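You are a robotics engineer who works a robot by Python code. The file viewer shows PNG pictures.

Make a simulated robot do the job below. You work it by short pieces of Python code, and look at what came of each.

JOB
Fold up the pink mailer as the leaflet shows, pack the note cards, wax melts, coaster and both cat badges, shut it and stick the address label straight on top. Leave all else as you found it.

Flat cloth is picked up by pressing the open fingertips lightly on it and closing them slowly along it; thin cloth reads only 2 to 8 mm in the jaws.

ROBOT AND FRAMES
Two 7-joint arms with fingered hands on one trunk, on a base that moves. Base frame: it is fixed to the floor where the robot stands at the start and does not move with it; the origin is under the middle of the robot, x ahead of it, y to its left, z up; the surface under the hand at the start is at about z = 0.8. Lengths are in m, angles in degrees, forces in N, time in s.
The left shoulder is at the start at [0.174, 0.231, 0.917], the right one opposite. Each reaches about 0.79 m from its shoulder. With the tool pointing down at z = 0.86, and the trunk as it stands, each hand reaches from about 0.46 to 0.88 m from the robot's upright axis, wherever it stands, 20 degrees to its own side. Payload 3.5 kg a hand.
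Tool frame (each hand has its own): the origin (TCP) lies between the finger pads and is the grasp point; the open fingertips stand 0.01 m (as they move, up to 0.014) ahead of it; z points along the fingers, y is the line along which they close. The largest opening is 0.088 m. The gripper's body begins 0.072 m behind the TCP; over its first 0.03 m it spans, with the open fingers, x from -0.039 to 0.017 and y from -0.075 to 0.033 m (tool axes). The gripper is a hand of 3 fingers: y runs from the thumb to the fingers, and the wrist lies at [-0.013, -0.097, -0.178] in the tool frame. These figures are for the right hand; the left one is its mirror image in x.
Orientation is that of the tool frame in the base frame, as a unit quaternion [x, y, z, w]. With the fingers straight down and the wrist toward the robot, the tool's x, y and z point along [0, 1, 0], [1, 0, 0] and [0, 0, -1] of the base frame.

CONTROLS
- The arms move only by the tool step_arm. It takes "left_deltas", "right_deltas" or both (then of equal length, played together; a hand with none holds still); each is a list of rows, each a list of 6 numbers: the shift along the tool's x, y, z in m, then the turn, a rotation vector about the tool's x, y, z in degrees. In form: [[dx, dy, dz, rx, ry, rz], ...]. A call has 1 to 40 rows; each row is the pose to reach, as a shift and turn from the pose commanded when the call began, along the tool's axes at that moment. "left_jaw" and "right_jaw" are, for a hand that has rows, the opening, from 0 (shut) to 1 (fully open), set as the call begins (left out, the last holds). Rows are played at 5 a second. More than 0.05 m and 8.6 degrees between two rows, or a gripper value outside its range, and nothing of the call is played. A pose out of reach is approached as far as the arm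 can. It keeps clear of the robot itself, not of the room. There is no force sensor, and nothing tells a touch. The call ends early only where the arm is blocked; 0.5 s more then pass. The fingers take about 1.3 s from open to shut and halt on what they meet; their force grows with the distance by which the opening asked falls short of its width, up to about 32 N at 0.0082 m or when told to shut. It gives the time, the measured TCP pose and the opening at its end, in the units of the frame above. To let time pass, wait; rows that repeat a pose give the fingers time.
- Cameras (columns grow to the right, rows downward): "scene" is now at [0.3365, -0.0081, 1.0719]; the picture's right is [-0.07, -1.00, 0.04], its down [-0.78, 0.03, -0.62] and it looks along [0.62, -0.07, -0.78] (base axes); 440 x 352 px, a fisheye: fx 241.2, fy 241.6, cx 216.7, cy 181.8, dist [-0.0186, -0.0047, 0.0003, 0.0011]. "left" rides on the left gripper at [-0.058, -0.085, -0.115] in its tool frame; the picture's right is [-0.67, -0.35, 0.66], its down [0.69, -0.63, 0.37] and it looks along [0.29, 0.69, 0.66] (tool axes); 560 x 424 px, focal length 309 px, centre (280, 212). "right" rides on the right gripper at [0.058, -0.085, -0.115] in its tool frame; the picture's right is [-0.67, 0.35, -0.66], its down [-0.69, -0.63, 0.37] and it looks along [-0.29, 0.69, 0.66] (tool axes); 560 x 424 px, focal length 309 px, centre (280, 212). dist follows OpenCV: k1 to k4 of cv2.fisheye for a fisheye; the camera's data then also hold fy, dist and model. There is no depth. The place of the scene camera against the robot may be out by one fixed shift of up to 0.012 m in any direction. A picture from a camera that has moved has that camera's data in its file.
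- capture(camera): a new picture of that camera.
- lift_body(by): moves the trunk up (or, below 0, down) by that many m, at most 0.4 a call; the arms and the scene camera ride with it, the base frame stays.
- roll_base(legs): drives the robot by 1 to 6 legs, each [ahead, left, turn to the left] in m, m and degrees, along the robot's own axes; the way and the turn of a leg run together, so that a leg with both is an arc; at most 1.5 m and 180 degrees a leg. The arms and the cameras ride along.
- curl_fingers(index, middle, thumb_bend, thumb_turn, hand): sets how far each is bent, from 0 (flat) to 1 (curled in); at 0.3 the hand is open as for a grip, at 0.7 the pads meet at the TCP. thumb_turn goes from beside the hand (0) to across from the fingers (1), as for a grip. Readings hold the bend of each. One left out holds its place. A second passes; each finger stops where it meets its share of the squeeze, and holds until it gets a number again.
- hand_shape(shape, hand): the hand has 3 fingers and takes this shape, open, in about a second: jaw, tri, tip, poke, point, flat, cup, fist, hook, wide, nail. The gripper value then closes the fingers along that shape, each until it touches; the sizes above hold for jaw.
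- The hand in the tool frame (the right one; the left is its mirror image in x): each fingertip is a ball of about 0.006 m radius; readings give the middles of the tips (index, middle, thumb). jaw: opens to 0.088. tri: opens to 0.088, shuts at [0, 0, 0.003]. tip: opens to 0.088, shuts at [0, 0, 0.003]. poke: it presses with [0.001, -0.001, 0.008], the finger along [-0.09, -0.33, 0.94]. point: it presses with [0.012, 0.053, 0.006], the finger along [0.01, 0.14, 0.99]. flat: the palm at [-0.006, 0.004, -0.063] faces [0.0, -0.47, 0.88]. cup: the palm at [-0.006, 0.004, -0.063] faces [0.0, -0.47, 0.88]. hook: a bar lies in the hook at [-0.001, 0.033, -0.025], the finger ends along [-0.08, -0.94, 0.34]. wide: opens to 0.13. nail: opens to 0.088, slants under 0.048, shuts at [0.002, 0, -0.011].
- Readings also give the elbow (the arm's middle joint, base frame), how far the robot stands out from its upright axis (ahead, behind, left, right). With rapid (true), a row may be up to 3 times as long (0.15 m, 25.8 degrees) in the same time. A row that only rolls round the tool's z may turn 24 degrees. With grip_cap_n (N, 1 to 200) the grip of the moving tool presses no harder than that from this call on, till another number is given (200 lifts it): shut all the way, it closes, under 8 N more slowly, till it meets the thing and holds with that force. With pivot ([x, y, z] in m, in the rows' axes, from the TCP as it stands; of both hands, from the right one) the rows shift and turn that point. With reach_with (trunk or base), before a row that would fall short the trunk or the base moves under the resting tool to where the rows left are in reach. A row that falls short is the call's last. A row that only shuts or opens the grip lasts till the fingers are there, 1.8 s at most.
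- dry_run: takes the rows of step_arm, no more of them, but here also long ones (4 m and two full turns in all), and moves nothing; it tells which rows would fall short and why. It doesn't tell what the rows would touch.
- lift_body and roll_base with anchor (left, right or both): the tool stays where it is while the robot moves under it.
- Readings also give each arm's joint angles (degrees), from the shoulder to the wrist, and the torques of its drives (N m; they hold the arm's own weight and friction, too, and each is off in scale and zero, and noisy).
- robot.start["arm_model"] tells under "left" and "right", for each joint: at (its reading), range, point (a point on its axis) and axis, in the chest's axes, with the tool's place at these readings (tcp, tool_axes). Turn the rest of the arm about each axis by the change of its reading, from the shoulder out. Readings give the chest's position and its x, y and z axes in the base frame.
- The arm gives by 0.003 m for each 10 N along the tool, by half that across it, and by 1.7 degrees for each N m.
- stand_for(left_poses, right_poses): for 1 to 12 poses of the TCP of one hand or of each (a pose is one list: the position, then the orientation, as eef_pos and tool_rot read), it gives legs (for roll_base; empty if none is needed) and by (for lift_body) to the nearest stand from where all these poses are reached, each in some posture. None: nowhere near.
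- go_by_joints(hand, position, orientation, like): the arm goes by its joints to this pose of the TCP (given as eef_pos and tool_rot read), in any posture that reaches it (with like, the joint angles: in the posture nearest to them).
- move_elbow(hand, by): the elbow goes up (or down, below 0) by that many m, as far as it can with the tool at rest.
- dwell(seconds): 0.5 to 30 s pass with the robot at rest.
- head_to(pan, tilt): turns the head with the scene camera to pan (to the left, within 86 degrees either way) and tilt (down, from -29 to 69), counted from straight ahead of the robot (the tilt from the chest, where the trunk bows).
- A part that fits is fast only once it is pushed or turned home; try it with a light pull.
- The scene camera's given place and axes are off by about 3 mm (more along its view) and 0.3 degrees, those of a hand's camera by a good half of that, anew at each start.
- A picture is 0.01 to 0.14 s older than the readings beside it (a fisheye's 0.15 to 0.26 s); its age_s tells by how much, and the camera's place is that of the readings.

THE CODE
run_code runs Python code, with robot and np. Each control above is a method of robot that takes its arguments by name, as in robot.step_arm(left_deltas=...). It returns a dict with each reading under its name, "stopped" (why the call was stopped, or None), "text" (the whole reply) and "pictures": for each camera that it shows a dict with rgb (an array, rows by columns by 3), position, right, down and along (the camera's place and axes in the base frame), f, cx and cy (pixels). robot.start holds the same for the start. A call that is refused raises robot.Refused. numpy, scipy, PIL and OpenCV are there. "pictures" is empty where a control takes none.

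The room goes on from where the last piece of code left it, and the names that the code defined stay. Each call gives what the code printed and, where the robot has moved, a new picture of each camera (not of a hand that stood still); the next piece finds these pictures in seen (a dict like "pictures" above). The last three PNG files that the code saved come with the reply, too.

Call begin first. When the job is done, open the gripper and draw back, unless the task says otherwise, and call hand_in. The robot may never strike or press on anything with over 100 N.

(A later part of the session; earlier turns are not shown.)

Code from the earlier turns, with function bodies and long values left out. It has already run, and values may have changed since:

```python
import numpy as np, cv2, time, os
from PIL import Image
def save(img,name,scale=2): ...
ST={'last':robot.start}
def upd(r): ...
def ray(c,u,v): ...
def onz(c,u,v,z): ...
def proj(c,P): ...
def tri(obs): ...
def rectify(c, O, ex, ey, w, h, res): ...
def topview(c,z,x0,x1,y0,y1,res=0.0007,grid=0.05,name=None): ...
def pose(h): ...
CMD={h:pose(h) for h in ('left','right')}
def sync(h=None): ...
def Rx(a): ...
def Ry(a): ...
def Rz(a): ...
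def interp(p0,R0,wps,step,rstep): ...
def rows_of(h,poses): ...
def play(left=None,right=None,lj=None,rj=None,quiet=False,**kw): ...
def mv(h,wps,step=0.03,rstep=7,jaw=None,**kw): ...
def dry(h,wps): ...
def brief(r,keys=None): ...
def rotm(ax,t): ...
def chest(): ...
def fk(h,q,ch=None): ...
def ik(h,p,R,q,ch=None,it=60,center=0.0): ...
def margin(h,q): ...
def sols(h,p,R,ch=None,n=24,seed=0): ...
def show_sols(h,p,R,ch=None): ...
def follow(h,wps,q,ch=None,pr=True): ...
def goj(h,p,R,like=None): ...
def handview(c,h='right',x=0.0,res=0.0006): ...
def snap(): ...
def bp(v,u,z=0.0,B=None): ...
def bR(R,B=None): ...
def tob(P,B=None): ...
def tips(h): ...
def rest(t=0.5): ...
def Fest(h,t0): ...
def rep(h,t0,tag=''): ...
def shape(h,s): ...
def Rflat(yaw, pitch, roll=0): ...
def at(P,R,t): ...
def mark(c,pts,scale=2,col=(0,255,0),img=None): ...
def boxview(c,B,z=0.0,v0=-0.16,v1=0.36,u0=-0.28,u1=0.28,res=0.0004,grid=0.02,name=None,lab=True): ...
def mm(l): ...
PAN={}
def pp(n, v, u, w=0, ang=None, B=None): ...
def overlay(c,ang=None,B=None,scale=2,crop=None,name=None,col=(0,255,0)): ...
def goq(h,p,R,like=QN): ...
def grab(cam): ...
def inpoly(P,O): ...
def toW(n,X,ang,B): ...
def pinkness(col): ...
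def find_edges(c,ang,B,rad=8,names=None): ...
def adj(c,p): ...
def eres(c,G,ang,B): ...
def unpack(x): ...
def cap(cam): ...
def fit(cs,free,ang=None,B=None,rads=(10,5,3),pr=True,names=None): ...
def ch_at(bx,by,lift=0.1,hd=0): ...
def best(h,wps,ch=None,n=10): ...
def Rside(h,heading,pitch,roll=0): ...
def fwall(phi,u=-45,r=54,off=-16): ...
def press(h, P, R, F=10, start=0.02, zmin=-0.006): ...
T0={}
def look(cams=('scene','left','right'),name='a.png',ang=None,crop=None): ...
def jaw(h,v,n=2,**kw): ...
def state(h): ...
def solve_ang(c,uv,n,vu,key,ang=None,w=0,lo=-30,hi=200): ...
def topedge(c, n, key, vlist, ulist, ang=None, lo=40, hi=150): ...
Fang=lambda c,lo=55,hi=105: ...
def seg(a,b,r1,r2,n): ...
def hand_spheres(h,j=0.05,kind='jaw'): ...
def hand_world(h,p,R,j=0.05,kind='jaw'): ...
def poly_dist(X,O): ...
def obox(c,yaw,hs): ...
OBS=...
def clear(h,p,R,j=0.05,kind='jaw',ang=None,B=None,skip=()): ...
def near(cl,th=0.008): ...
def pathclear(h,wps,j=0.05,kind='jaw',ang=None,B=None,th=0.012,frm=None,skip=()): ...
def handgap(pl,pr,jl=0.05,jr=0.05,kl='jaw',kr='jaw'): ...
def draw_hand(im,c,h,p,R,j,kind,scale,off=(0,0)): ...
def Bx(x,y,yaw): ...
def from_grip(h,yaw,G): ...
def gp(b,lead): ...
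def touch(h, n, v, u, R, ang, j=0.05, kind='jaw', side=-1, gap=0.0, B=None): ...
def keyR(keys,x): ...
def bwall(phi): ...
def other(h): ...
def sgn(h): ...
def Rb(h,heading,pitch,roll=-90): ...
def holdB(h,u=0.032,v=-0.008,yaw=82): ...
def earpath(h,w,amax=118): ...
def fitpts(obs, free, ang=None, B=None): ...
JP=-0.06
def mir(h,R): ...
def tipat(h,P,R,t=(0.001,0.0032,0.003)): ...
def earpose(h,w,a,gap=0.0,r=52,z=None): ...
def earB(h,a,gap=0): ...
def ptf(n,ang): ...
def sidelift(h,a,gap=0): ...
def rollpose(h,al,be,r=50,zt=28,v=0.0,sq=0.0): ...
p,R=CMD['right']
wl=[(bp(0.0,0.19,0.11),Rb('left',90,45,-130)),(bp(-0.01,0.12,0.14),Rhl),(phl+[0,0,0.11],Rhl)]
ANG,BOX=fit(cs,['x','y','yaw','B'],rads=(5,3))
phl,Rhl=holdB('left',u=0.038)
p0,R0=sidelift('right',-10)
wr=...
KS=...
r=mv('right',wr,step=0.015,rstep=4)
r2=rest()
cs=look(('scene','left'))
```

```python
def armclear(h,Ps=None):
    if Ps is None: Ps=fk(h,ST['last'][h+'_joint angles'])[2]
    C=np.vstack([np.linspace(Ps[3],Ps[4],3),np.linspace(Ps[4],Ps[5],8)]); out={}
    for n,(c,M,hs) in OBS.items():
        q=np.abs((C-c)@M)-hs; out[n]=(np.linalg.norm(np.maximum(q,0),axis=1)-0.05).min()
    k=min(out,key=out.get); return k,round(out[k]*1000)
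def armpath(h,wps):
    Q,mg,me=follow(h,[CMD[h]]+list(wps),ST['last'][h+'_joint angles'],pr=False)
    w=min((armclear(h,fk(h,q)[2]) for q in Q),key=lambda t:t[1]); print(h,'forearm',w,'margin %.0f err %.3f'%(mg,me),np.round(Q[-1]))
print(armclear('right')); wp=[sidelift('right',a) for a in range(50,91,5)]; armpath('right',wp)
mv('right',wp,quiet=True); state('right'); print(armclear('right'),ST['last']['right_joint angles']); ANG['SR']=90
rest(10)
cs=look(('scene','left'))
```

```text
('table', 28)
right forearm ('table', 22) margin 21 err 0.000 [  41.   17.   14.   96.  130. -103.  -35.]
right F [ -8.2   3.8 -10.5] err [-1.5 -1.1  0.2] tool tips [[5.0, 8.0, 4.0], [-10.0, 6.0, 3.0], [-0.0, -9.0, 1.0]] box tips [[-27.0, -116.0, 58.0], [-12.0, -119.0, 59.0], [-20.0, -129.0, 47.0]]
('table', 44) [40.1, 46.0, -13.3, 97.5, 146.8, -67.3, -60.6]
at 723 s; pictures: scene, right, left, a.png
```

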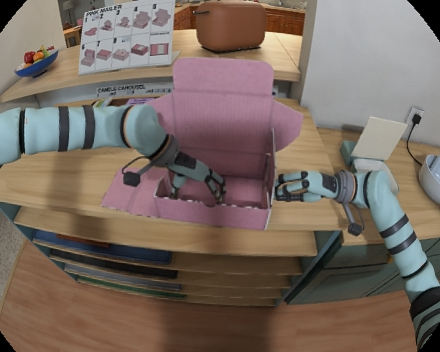

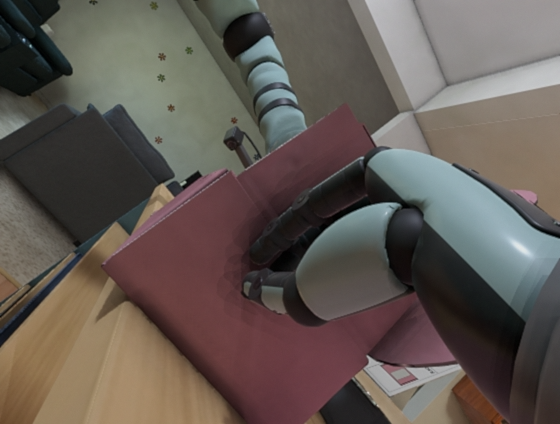

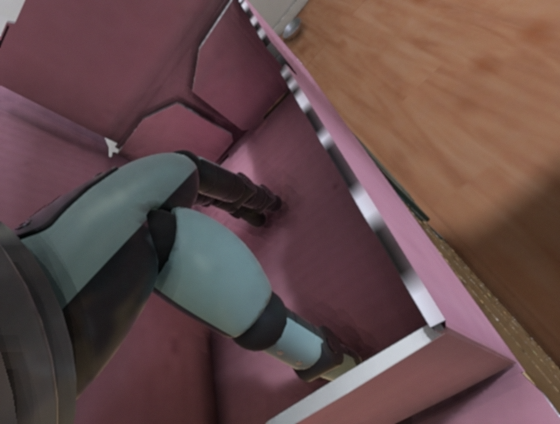

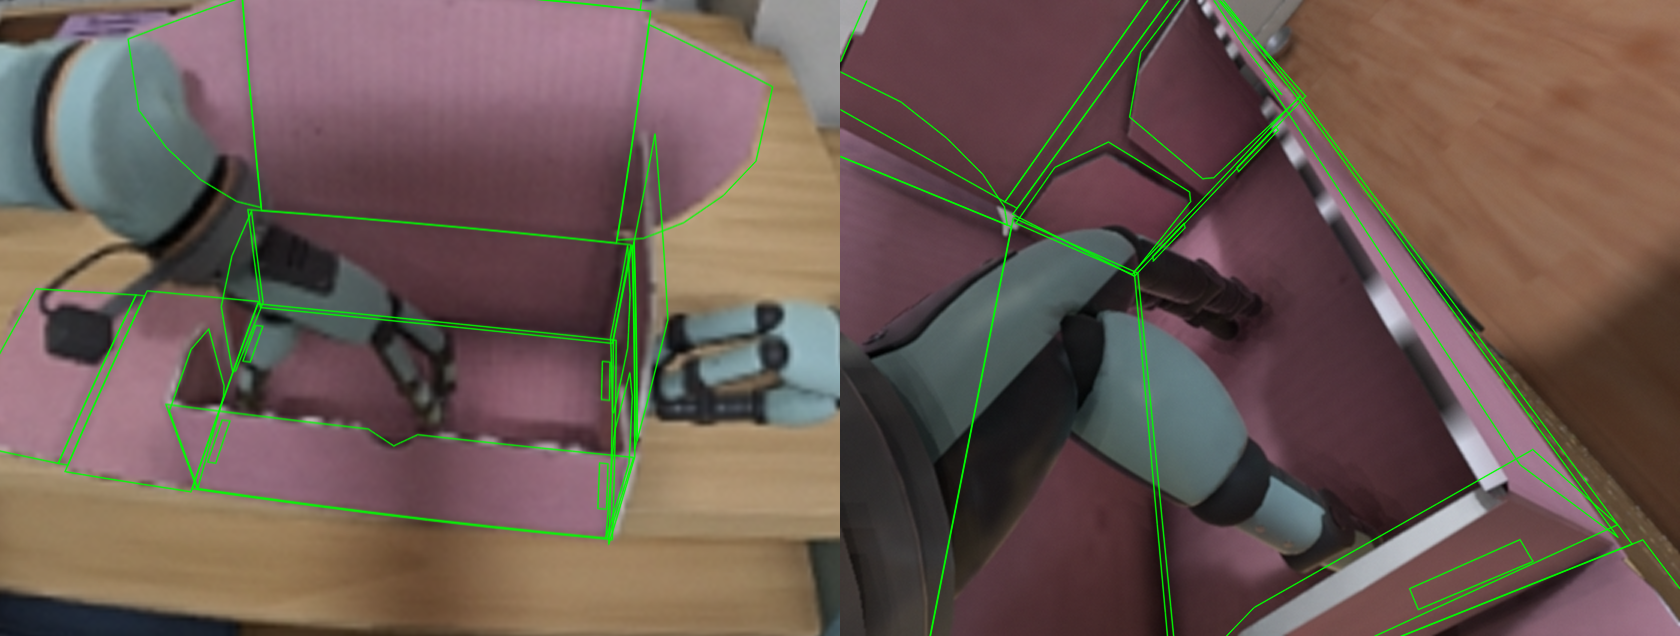

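```python
def rollpose(h,al,be,r=47,zt=25,v=-0.002,sq=0.0):
    sn='R' if h=='right' else 'L'; s=-sgn(h); an={**ANG,'S'+sn:al,'s'+sn:be/2,'I'+sn:be/2}
    Pf=tob(pp('I'+sn,v*1000,s*(188+r),-9,an)); Pt=tob(pp('S'+sn,v*1000,s*(108+zt),-9,an))
    d=Pf-Pt; w=np.linalg.norm(d); pitch=np.degrees(np.arctan2(-s*d[1],d[2]))
    pitch=np.clip(pitch,32,90); w=min(w,0.097)
    R=Rb(h,90,pitch,-90); j=(w-0.012)/0.088
    p=bp(*Pf)-R.apply([-0.002*sgn(h),w/2,0.003])
    return p,R,max(0,j-sq/0.088),an,pitch
p,R=CMD['right']
mv('right',[(p+Rz(BOX['yaw']).apply([0,-0.075,0.0]),R)],step=0.012,quiet=True); rest(1)
c=cap('scene'); ANG,BOX=fit([c],['x','y','yaw','B','SR','IR'],{**ANG,'SR':66},rads=(10,6,3))
seq=[(55,0),(65,0),(75,0),(85,0),(90,0)]+[(90,b) for b in range(10,181,10)]
W=[rollpose('right',*k)[:2] for k in seq]
ap=[(W[0][0]+Rz(BOX['yaw']).apply([0,-0.01,0.0]),W[0][1])]
pathclear('right',ap,j=0.96,th=0.02); print(dry('right',ap+W)[:300]); armpath('right',ap+W[:3]); armpath('right',ap+W)
overlay(c,scale=4,crop=(130,90,380,250),name='a.png');
```

```text
fit [0.4439 0.0391 0.8032] yaw -8.5 {'B': 85.7, 'SR': 66.9, 'IR': 1.7} res [0.33] {'base': 35, 'F': 34, 'B': 2, 'lid': 2, 'T': 37, 'wL': 9, 'SL': 19, 'IL': 39, 'eBR': 4, 'wR': 22, 'SR': 18, 'IR': 34}
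right n=3 thumbtip/table:13@0
every row is in reach
right fingertips at the last pose, as now bent (base frame): [[0.42, -0.054, 0.828], [0.434, -0.056, 0.829], [0.423, -0.071, 0.829]]
right forearm ('table', 38) margin 17 err 0.000 [  45.   17.   25.   89.  139. -114.  -22.]
right forearm ('table', 5) margin 17 err 0.000 [  62.   41.  -22.   95.  114. -100.   -4.]
at 729 s; pictures: scene, right, left, a.png
```

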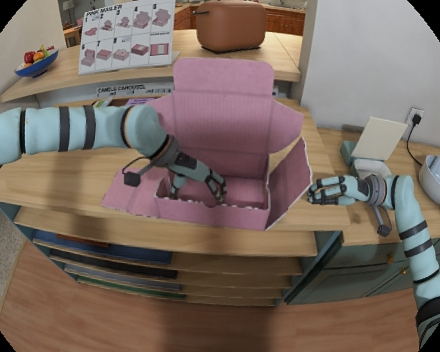

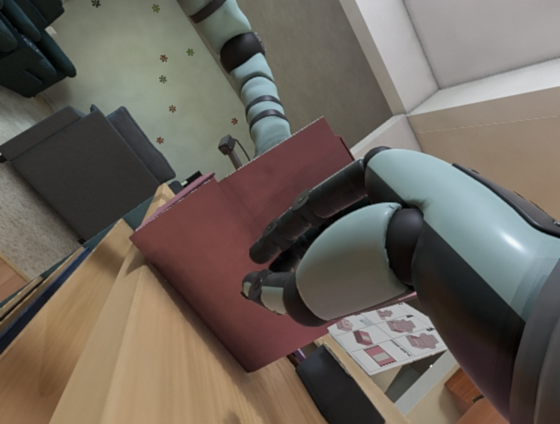

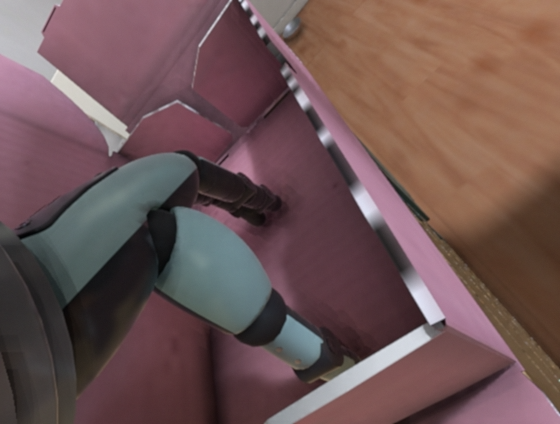

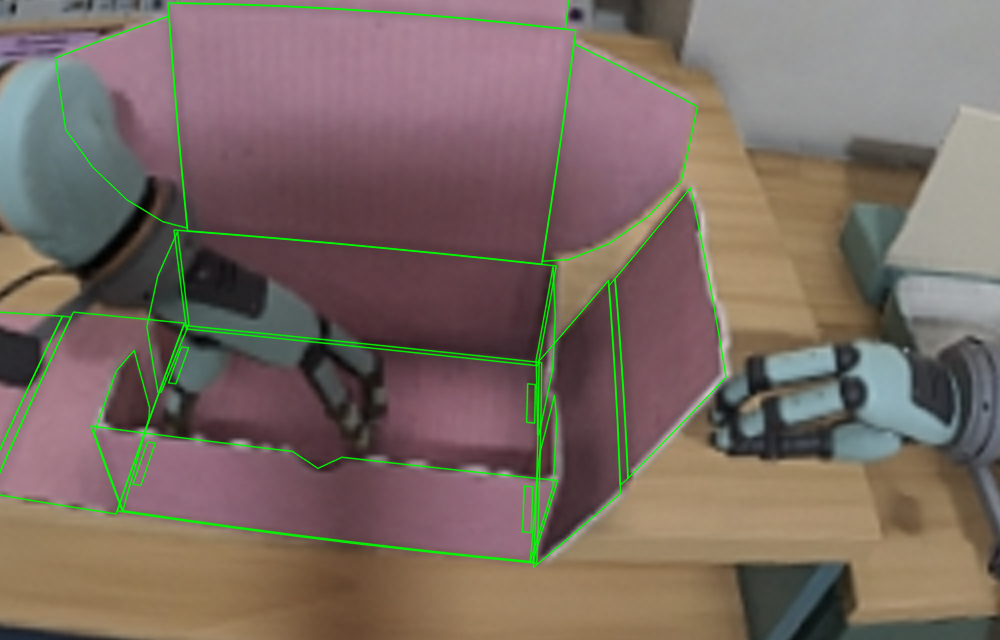

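```python
RA=Rb('right',90,45,-90); pA=np.array([0.34,-0.30,1.06])
p,R=CMD['right']
mv('right',[(p+[0,-0.05,0.03],R),(pA,RA)],rstep=5); q0=np.array(rest()['right_joint angles']); print(q0)
Q,_,_=follow('right',[W[0],(W[0][0]+[0,-0.05,0.03],W[0][1]),(pA,RA)],[55,70,-48,88,-18,72,52]); q1=Q[-1]
def jline(h,q0,q1):
    P=np.array([fk(h,q0+(q1-q0)*t)[0] for t in np.linspace(0,1,11)]); print('tip range',np.round(P.min(0),2),np.round(P.max(0),2))
jline('right',q0,q1)
```

```text
right at [ 0.3562 -0.2728  1.0099] err mm [ 16.2  27.2 -50.1] deg 3.4 open 0.0054
!! short/blocked: ['right hand out of reach, approached as far as the arm can: row 8 (row 8: joint 5 at its end (1 is at the shoulder); short by 0.029 m and 2.0 degrees)', "right joints allow a turn about the tool's z of: [180.0, 0.0]"]
[  46.7   45.8   32.1   92.5  164.2 -124.3    0.4]
right start [ 52.  73. -47.  85. -18.  73.  51.] end [ 54. 106. -36.  88. -21.  94.  65.] margin 41 err 0.0000 minJ6 73 elbowz 0.95
tip range [ 0.34 -0.36  1.01] [ 0.55 -0.27  1.2 ]
at 732 s; pictures: scene, right, left
```

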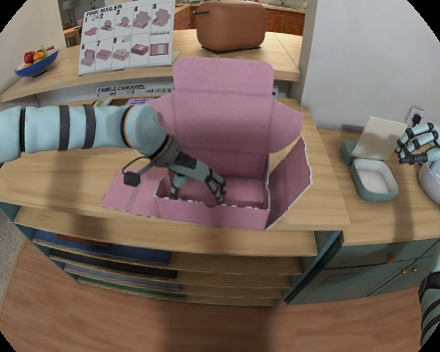

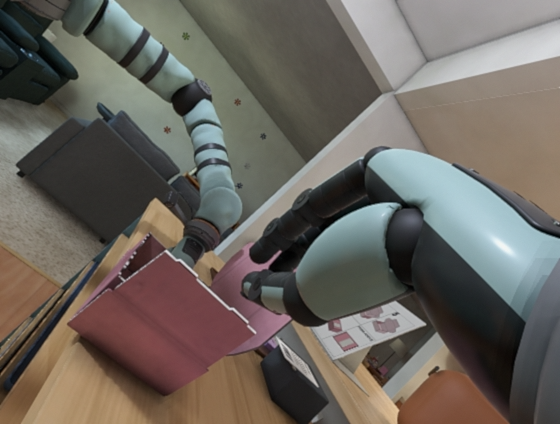

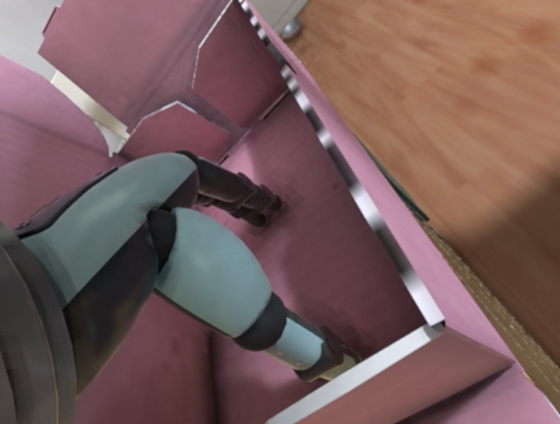

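```python
try:
    goj('right',pA,RA,q1)
except robot.Refused as e: print('refused',e)
rest(); sync('right'); state('left')
print(dry('right',[(W[0][0]+[0,-0.05,0.03],W[0][1])]+ap+W)[:300]); armpath('right',[(W[0][0]+[0,-0.05,0.03],W[0][1])]+ap+W)
```

```text
right [0.3404, -0.2989, 1.0602] [50.6, 108.4, -32.5, 88.7, -18.9, 93.6, 64.0] None
left F [ 3.   1.3 16.1] err [-0.9  1.5  7.4] tool tips [[-4.0, 48.0, 3.0], [9.0, 50.0, 2.0], [-0.0, -50.0, 1.0]] box tips [[-7.0, -11.0, 6.0], [7.0, -11.0, 7.0], [-17.0, 86.0, 6.0]]
every row is in reach
right fingertips at the last pose, as now bent (base frame): [[0.419, -0.057, 0.827], [0.433, -0.059, 0.828], [0.422, -0.074, 0.827]]
right forearm ('table', 33) margin 40 err 0.000 [106.  66. -95.  97. -59.  44. 118.]
at 739 s; pictures: scene, right, left
```

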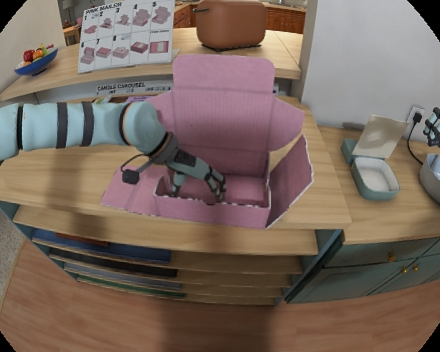

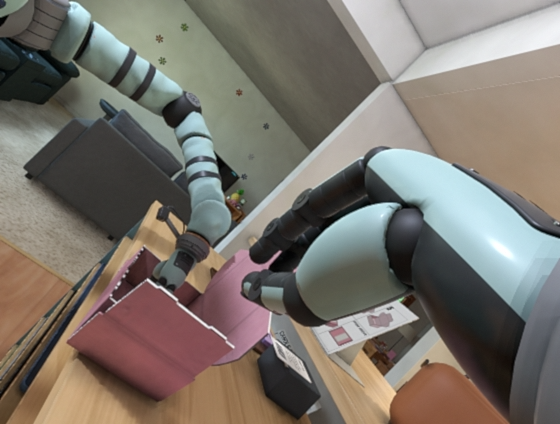

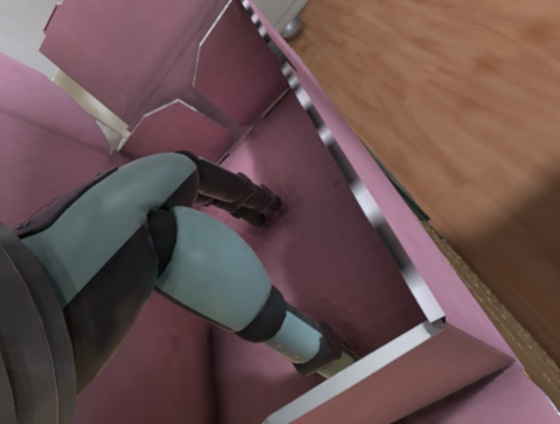

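```python
c=cap('scene'); ANG,BOX=fit([c],['x','y','yaw','B'],rads=(4,3))
W=[rollpose('right',*k)[:2] for k in seq]
ap=[(W[0][0]+[0,-0.05,0.03],W[0][1]),(W[0][0]+[0,-0.01,0.0],W[0][1])]
pathclear('right',ap,j=0.96,th=0.02)
mv('right',ap,jaw=0.96,step=0.025,rstep=5,grip_cap_n=25); r=rest(1); T0['right']=r['right_joint torques']; print(r['right_fingertips'])
def roll_to(h,ks,**kw):
    for al,be in ks:
        p,R,j,an,pt=rollpose(h,al,be,**kw)
        r=mv(h,(p,R),step=0.008,rstep=3,jaw=min(j,1),quiet=True)
        if r['bad']: break
    ANG.update(an); state(h); print('j %.2f'%j)
roll_to('right',[(55,0),(65,0),(75,0),(85,0),(90,0)]+[(90,b) for b in range(10,61,10)])
cs=look(('scene','left'))
```

```text
fit [0.4435 0.039  0.8032] yaw -8.6 {'B': 85.7} res [0.33] {'base': 35, 'F': 34, 'B': 3, 'lid': 2, 'T': 36, 'wL': 7, 'SL': 19, 'IL': 38, 'eBR': 5, 'wR': 22, 'SR': 18, 'IR': 34}
right n=25 thumbtip/table:13@24
right at [ 0.4063 -0.1838  0.8601] err mm [-1.2 -0.6 -1.8] deg 0.3 open 0.0806
[[0.0054, 0.0477, 0.0029], [-0.0092, 0.048, 0.0045], [0.0005, -0.049, 0.0018]]
right F [-2.9 -9.7  1.5] err [-1.  -1.2 -0.9] tool tips [[5.0, 48.0, 3.0], [-9.0, 48.0, 3.0], [0.0, -49.0, 2.0]] box tips [[-9.0, -69.0, 107.0], [4.0, -70.0, 107.0], [-5.0, -122.0, 25.0]]
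j 0.96
at 754 s; pictures: scene, right, left, a.png
```

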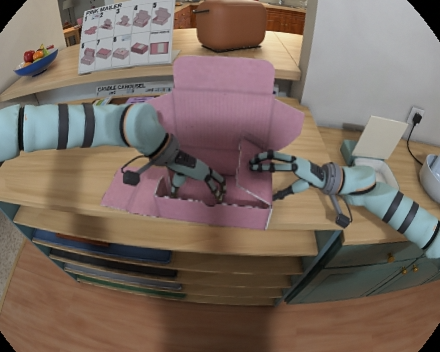

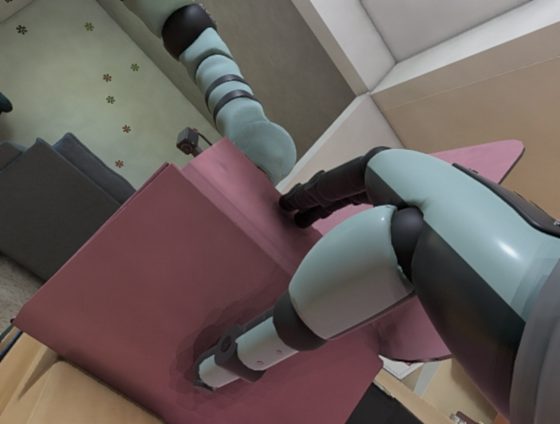

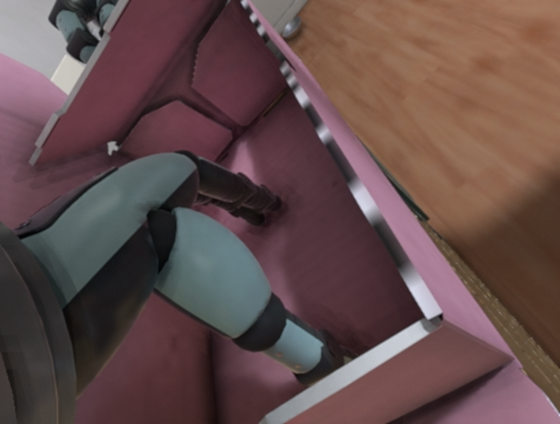

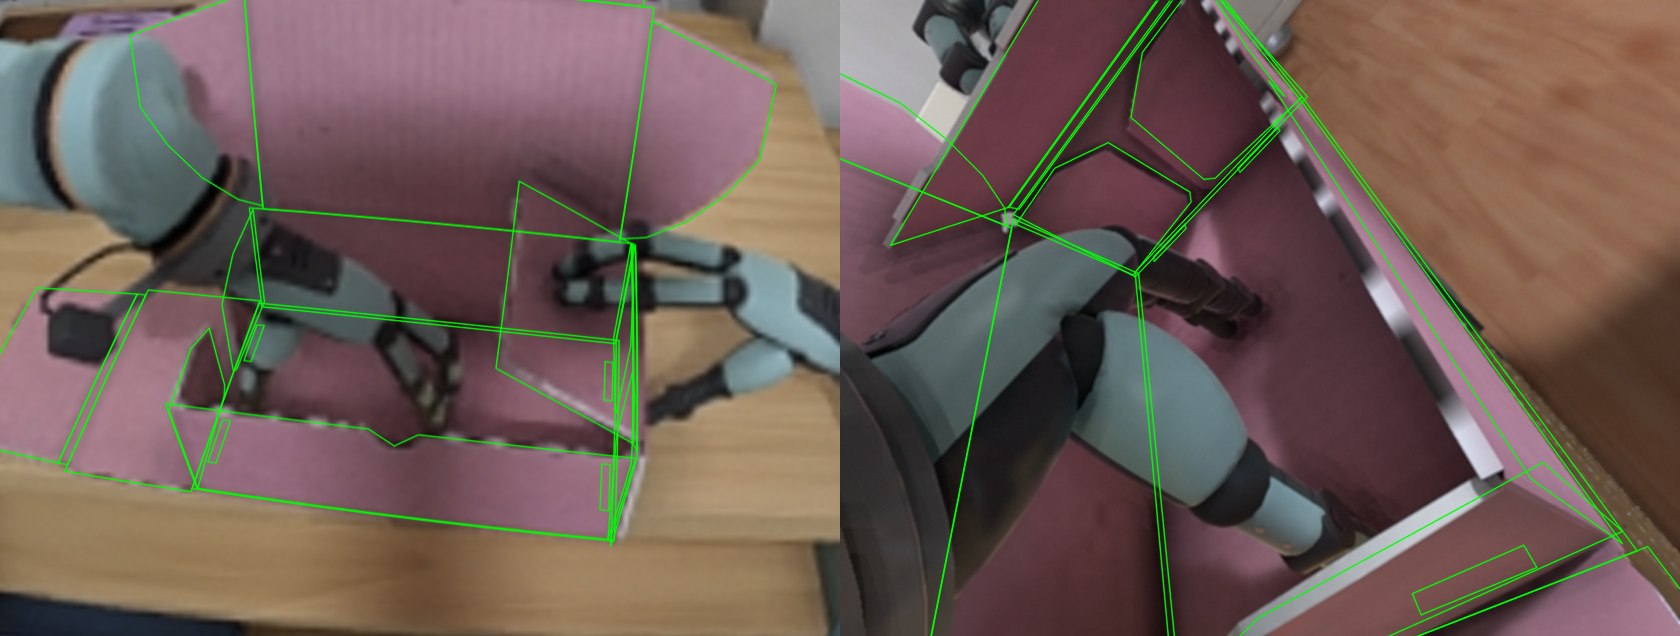

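```python
ANG['F']=89.5
roll_to('right',[(90,b) for b in range(68,121,6)]+[(90,120)])
cs=look(('scene','left'))
```

```text
right F [ -7.6 -13.5   2.8] err [-1.2 -3.5 -1.5] tool tips [[4.0, 32.0, 4.0], [-8.0, 33.0, 2.0], [0.0, -33.0, 3.0]] box tips [[-9.0, -62.0, 55.0], [3.0, -63.0, 58.0], [-5.0, -119.0, 22.0]]
j 0.63
at 764 s; pictures: scene, right, a.png
```

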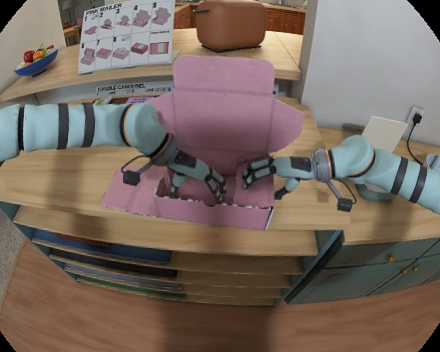

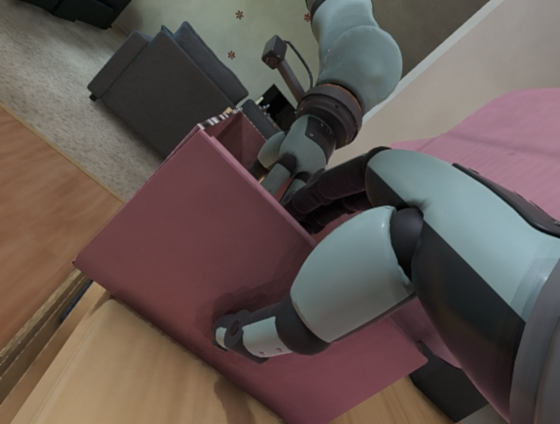

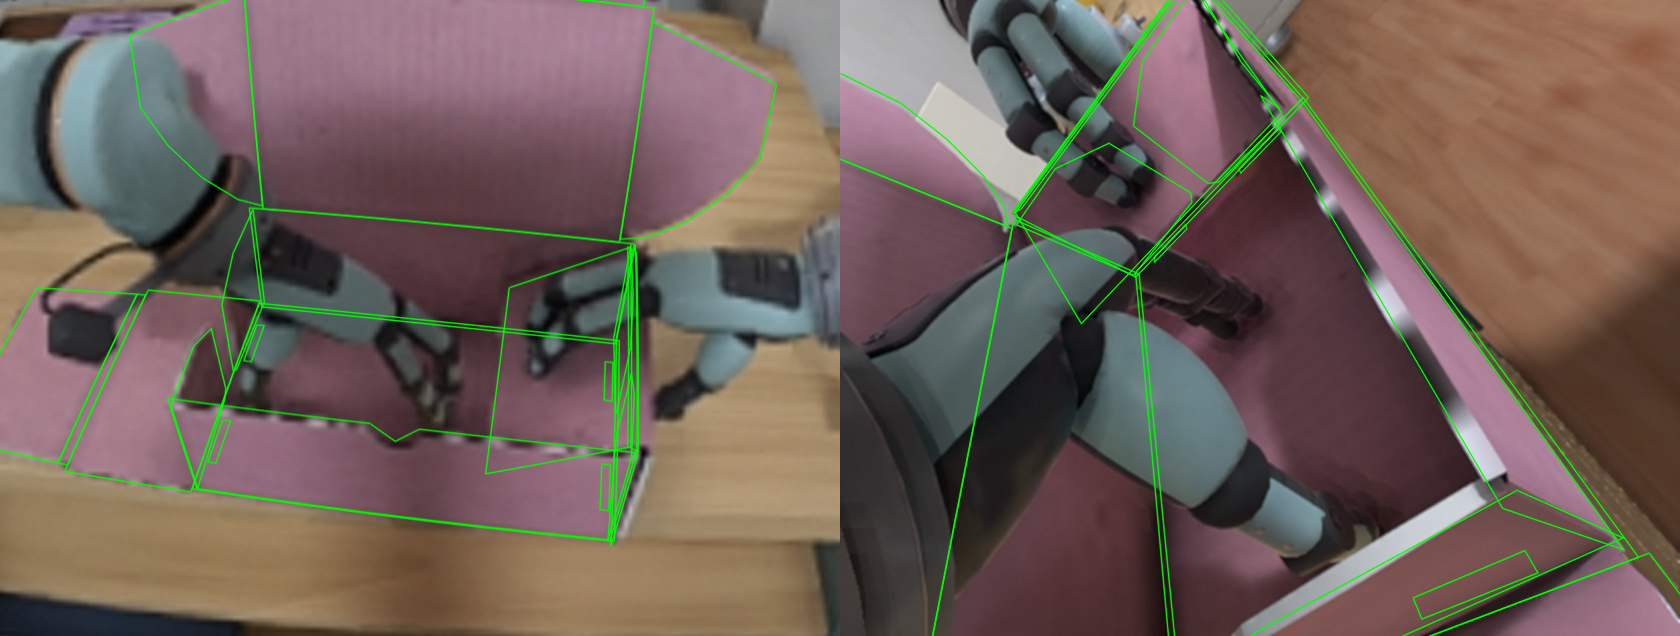

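```python
def roll_to(h,ks,du=0.0,**kw):
    for al,be in ks:
        p,R,j,an,pt=rollpose(h,al,be,**kw)
        r=mv(h,(p+Rz(BOX['yaw']).apply([0,sgn(h)*du,0]),R),step=0.008,rstep=3,jaw=min(j,1),quiet=True)
        if r['bad']: break
    ANG.update(an); state(h); print('j %.2f'%j)
roll_to('right',[(90,b) for b in range(125,161,5)],du=0.003)
cs=look(('scene','left'))
```

```text
right F [-12.6 -21.1   9.2] err [-1.  -3.3 -0.6] tool tips [[5.0, 16.0, 3.0], [-9.0, 17.0, 3.0], [-0.0, -19.0, 2.0]] box tips [[-10.0, -82.0, 31.0], [5.0, -81.0, 31.0], [-4.0, -117.0, 24.0]]
j 0.29
at 773 s; pictures: scene, right, left, a.png
```

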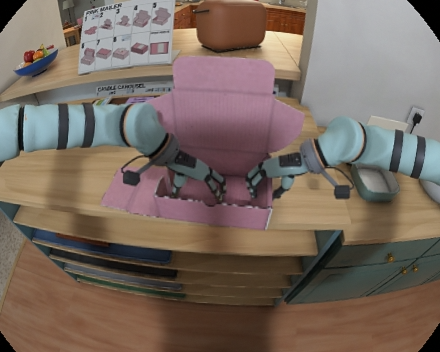

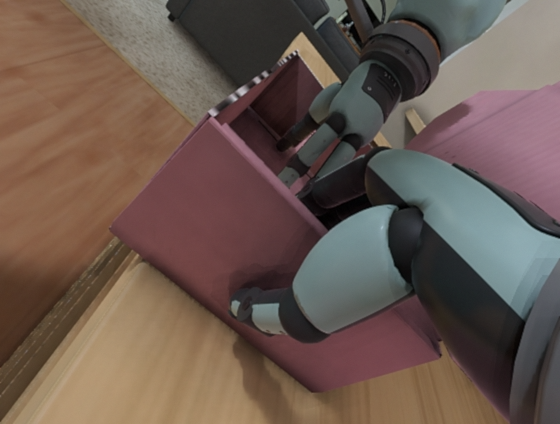

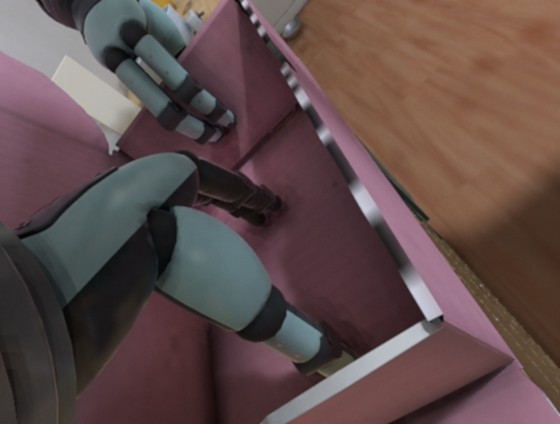

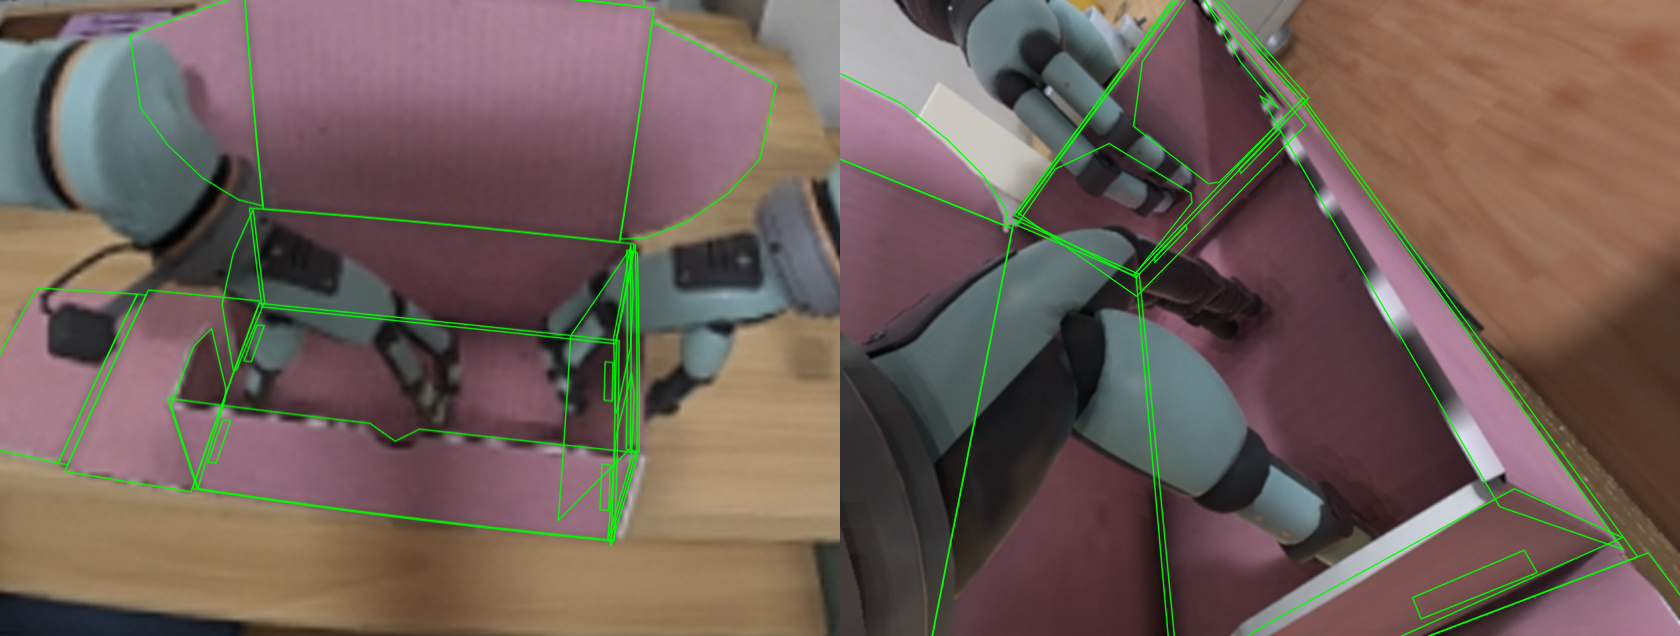

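```python
roll_to('right',[(90,b) for b in (165,170,175,180)],du=0.003)
print(ST['last']['right_opening'])
r=jaw('right',0,grip_cap_n=30); state('right'); print(r['right_opening'])
rest(8)
cs=[cap('scene'),cap('left')]
Image.fromarray(np.hstack([cv2.resize(cs[0]['rgb'][140:246,200:310],None,fx=6,fy=6,interpolation=cv2.INTER_CUBIC),cv2.resize(cs[1]['rgb'][0:212,90:360],None,fx=3,fy=3,interpolation=cv2.INTER_CUBIC)])).save('a.png')
```

```text
right F [ -6.3 -10.5  15.1] err [0.5 1.4 1.8] tool tips [[7.0, 14.0, 3.0], [-8.0, 15.0, 2.0], [1.0, -15.0, 2.0]] box tips [[-11.0, -86.0, 28.0], [5.0, -86.0, 29.0], [-5.0, -115.0, 26.0]]
j 0.10
0.0174
right F [ -9.2 -10.5  14.3] err [-1.2 -0.8  1.8] tool tips [[3.0, 14.0, 3.0], [-8.0, 15.0, 2.0], [-1.0, -14.0, 2.0]] box tips [[-8.0, -89.0, 28.0], [3.0, -88.0, 29.0], [-4.0, -117.0, 26.0]]
0.0167
at 786 s; pictures: scene, right, left, a.png
```

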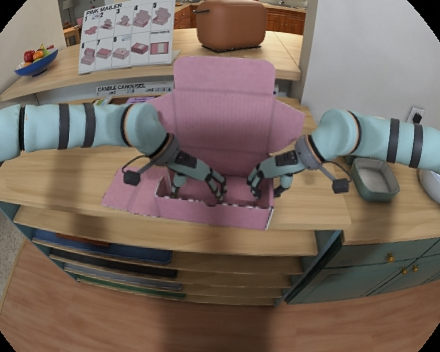

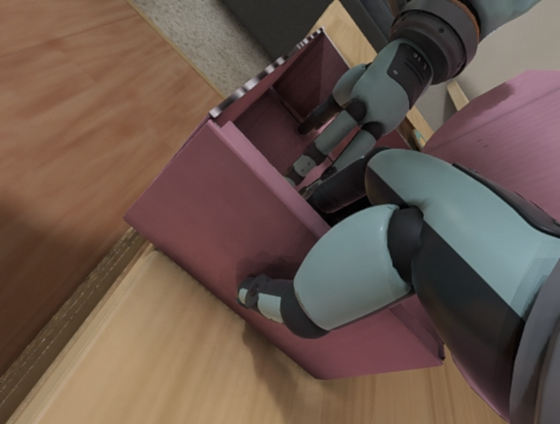

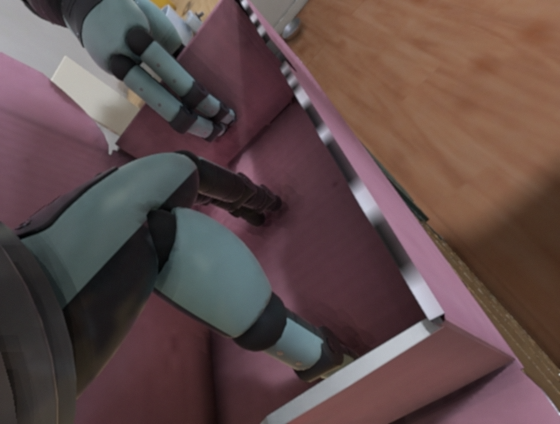

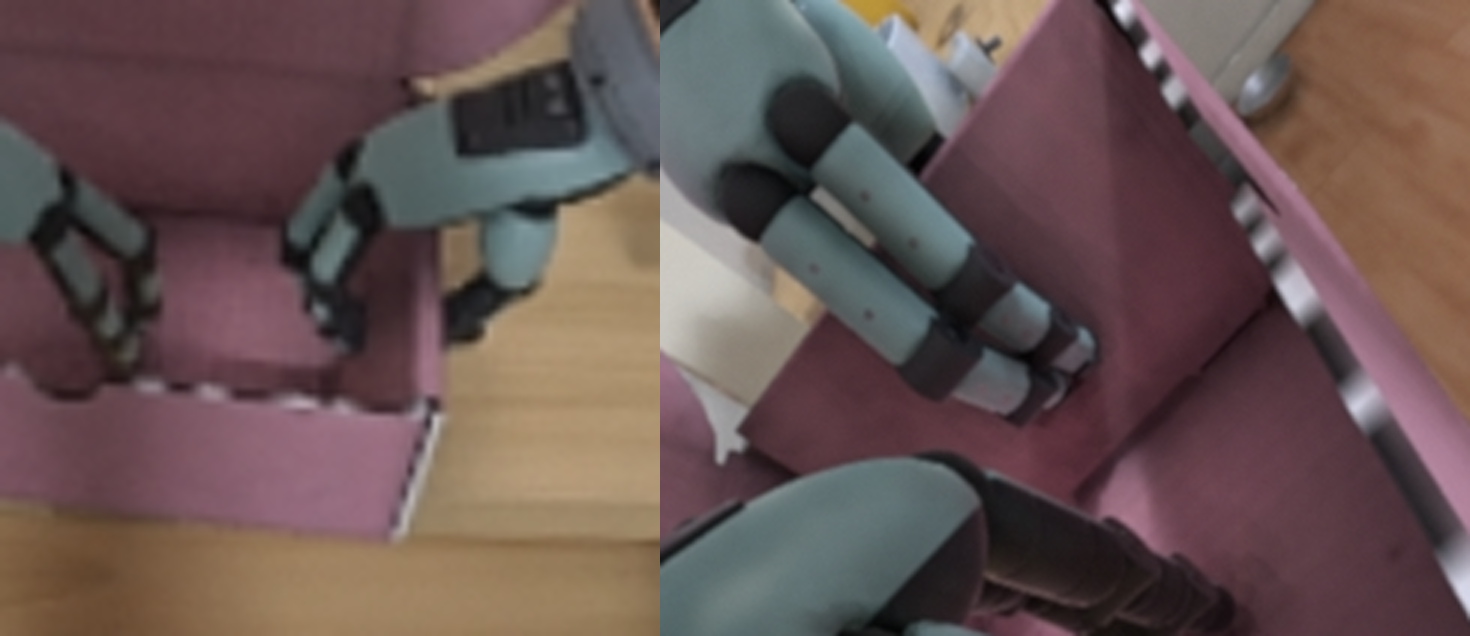

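```python
c=cs[1]
for uv in [(228.3,165.7),(295,98.3),(270,124)]: print(np.round(tob(onz(c,*uv,0.8032))*1000,1))
print(ST['last']['right_bend'])
im=overlay(c,{**ANG,'sR':90,'IR':90},scale=5,crop=(190,50,350,200))
raw=cv2.resize(c['rgb'][50:200,190:350],None,fx=5,fy=5,interpolation=cv2.INTER_CUBIC); raw=np.clip((raw.astype(float)-25)*2,0,255).astype(np.uint8)
Image.fromarray(np.hstack([raw,im])).save('a.png')
cr=cap('right'); Image.fromarray(np.hstack([cv2.resize(cr['rgb'][80:260,110:330],None,fx=4,fy=4,interpolation=cv2.INTER_CUBIC),overlay(cr,{**ANG,'sR':90,'IR':90},scale=4,crop=(110,80,330,260))])).save('b.png')
```

```text
[ 26.9 -87.6   0. ]
[-48.7 -87.6   0. ]
[-22.3 -87.1   0. ]
[0.66, 0.65, 0.62, 1.0]
at 788 s; pictures: a.png, b.png
```

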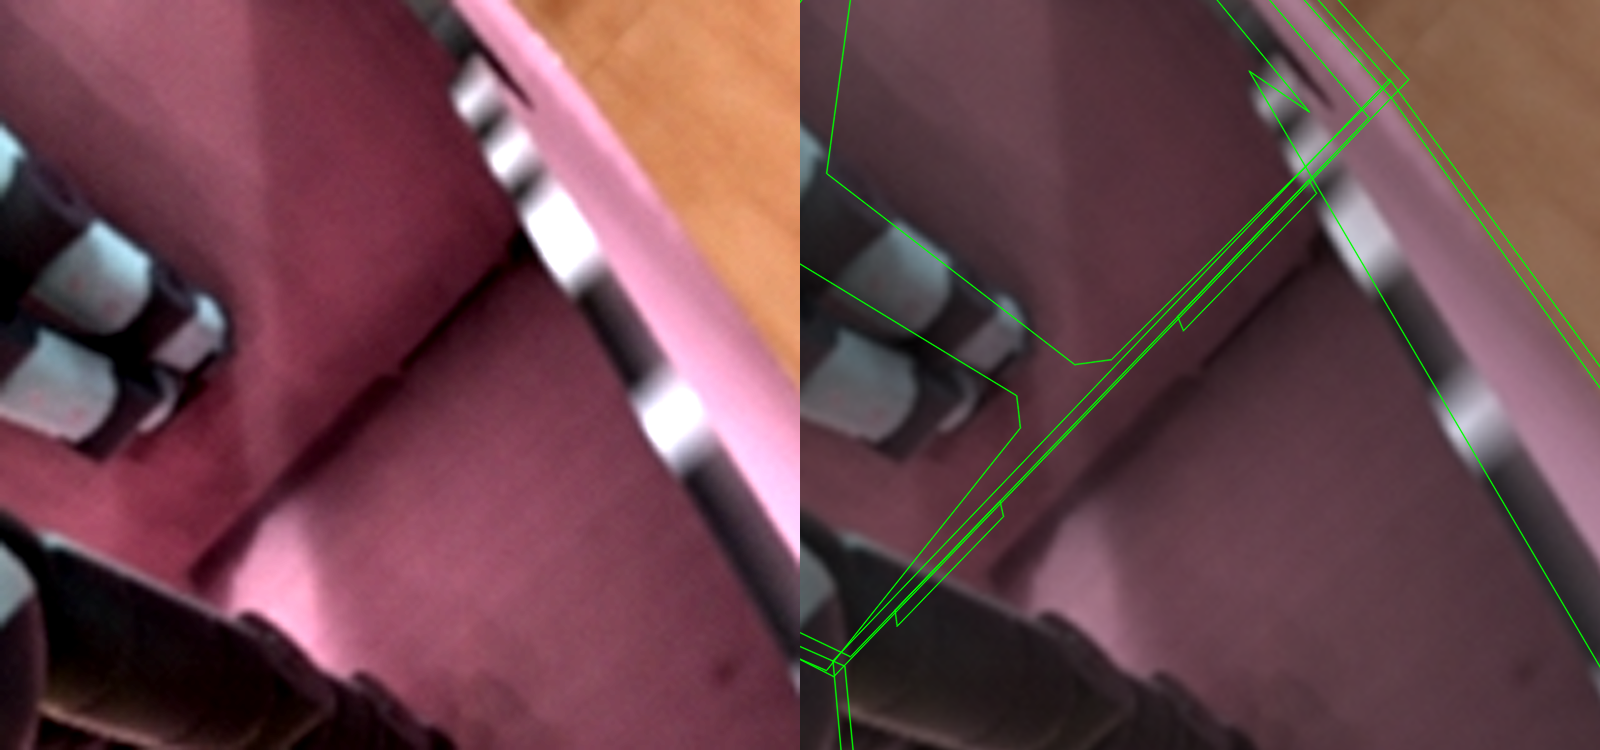

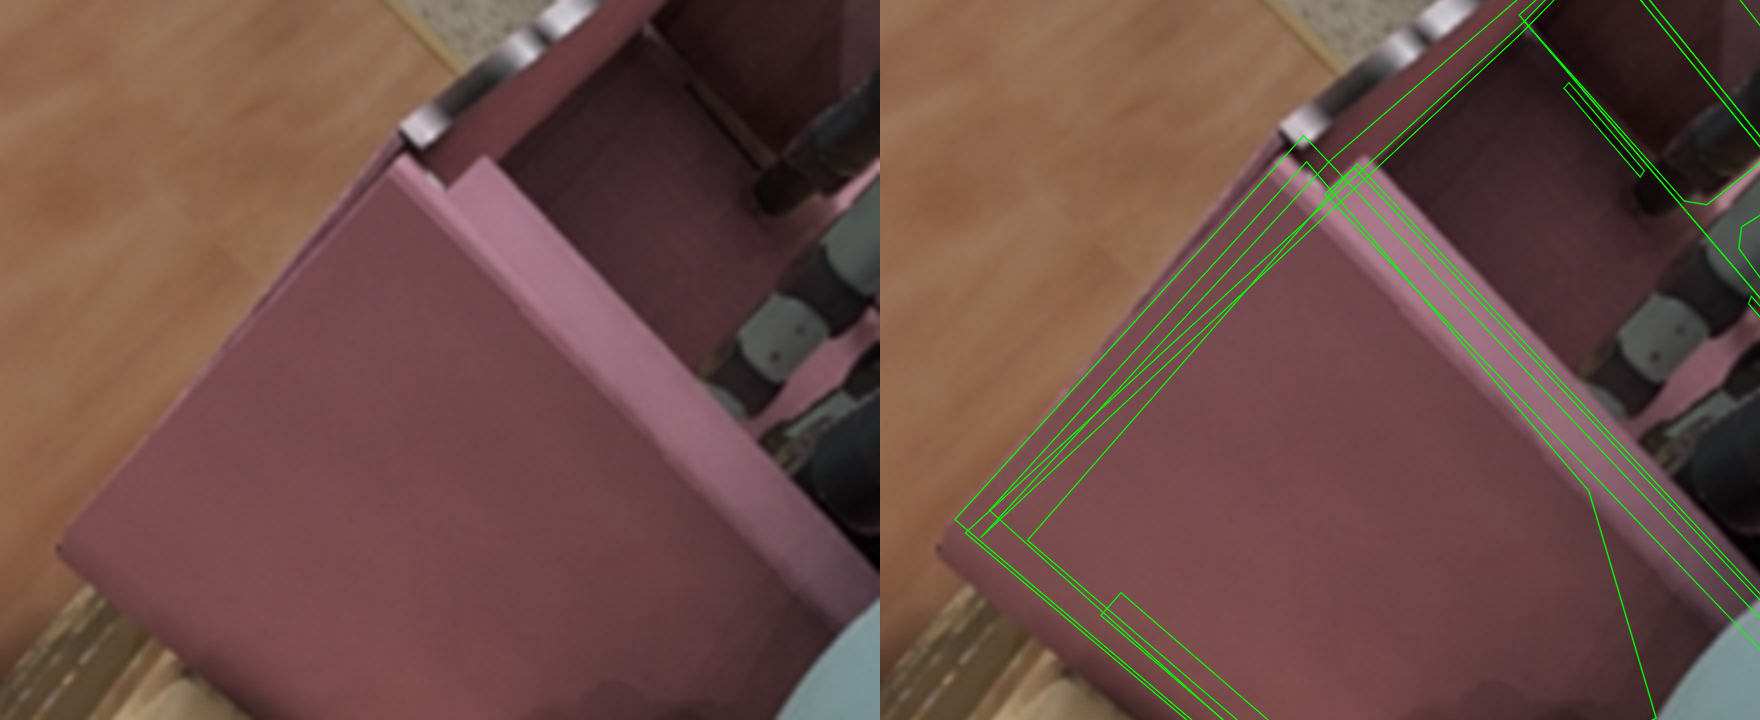

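```python
p,R=CMD['right']
for pt,dz in [(87,0.001),(84,0.002),(81,0.003),(78,0.003)]:
    mv('right',(p+[0,0,dz],Rb('right',90,pt,-90)),rstep=1.5,quiet=True); r=rest(1.5); print(pt,r['right_opening'],r['right_bend'],np.round([tob(t)*1000 for t in tips('right')]).tolist(),np.round((pose('right')[0]-CMD['right'][0])*1000,1))
def edgepic(name='a.png'):
    c=cap('left'); im=overlay(c,{**ANG,'sR':90,'IR':90},scale=4,crop=(150,20,350,200))
    raw=cv2.resize(c['rgb'][20:200,150:350],None,fx=4,fy=4,interpolation=cv2.INTER_CUBIC); raw=np.clip((raw.astype(float)-25)*2,0,255).astype(np.uint8)
    Image.fromarray(np.hstack([raw,im])).save(name); return c
c=edgepic()
```

```text
87 0.0145 [0.7, 0.69, 0.62, 1.0] [[-7.0, -96.0, 27.0], [5.0, -95.0, 28.0], [-5.0, -117.0, 26.0]] [-1.2 -2.7 -0.5]
84 0.0084 [0.71, 0.7, 0.65, 1.0] [[-10.0, -98.0, 27.0], [4.0, -98.0, 28.0], [-4.0, -114.0, 26.0]] [-1.9 -2.8 -1. ]
81 0.0084 [0.71, 0.71, 0.65, 1.0] [[-9.0, -99.0, 28.0], [1.0, -98.0, 30.0], [-6.0, -114.0, 27.0]] [-1.  -2.6 -1.2]
78 0.0082 [0.71, 0.71, 0.65, 1.0] [[-10.0, -99.0, 28.0], [4.0, -99.0, 30.0], [-6.0, -115.0, 26.0]] [-1.6 -3.7 -2. ]
at 798 s; pictures: scene, right, left, a.png
```

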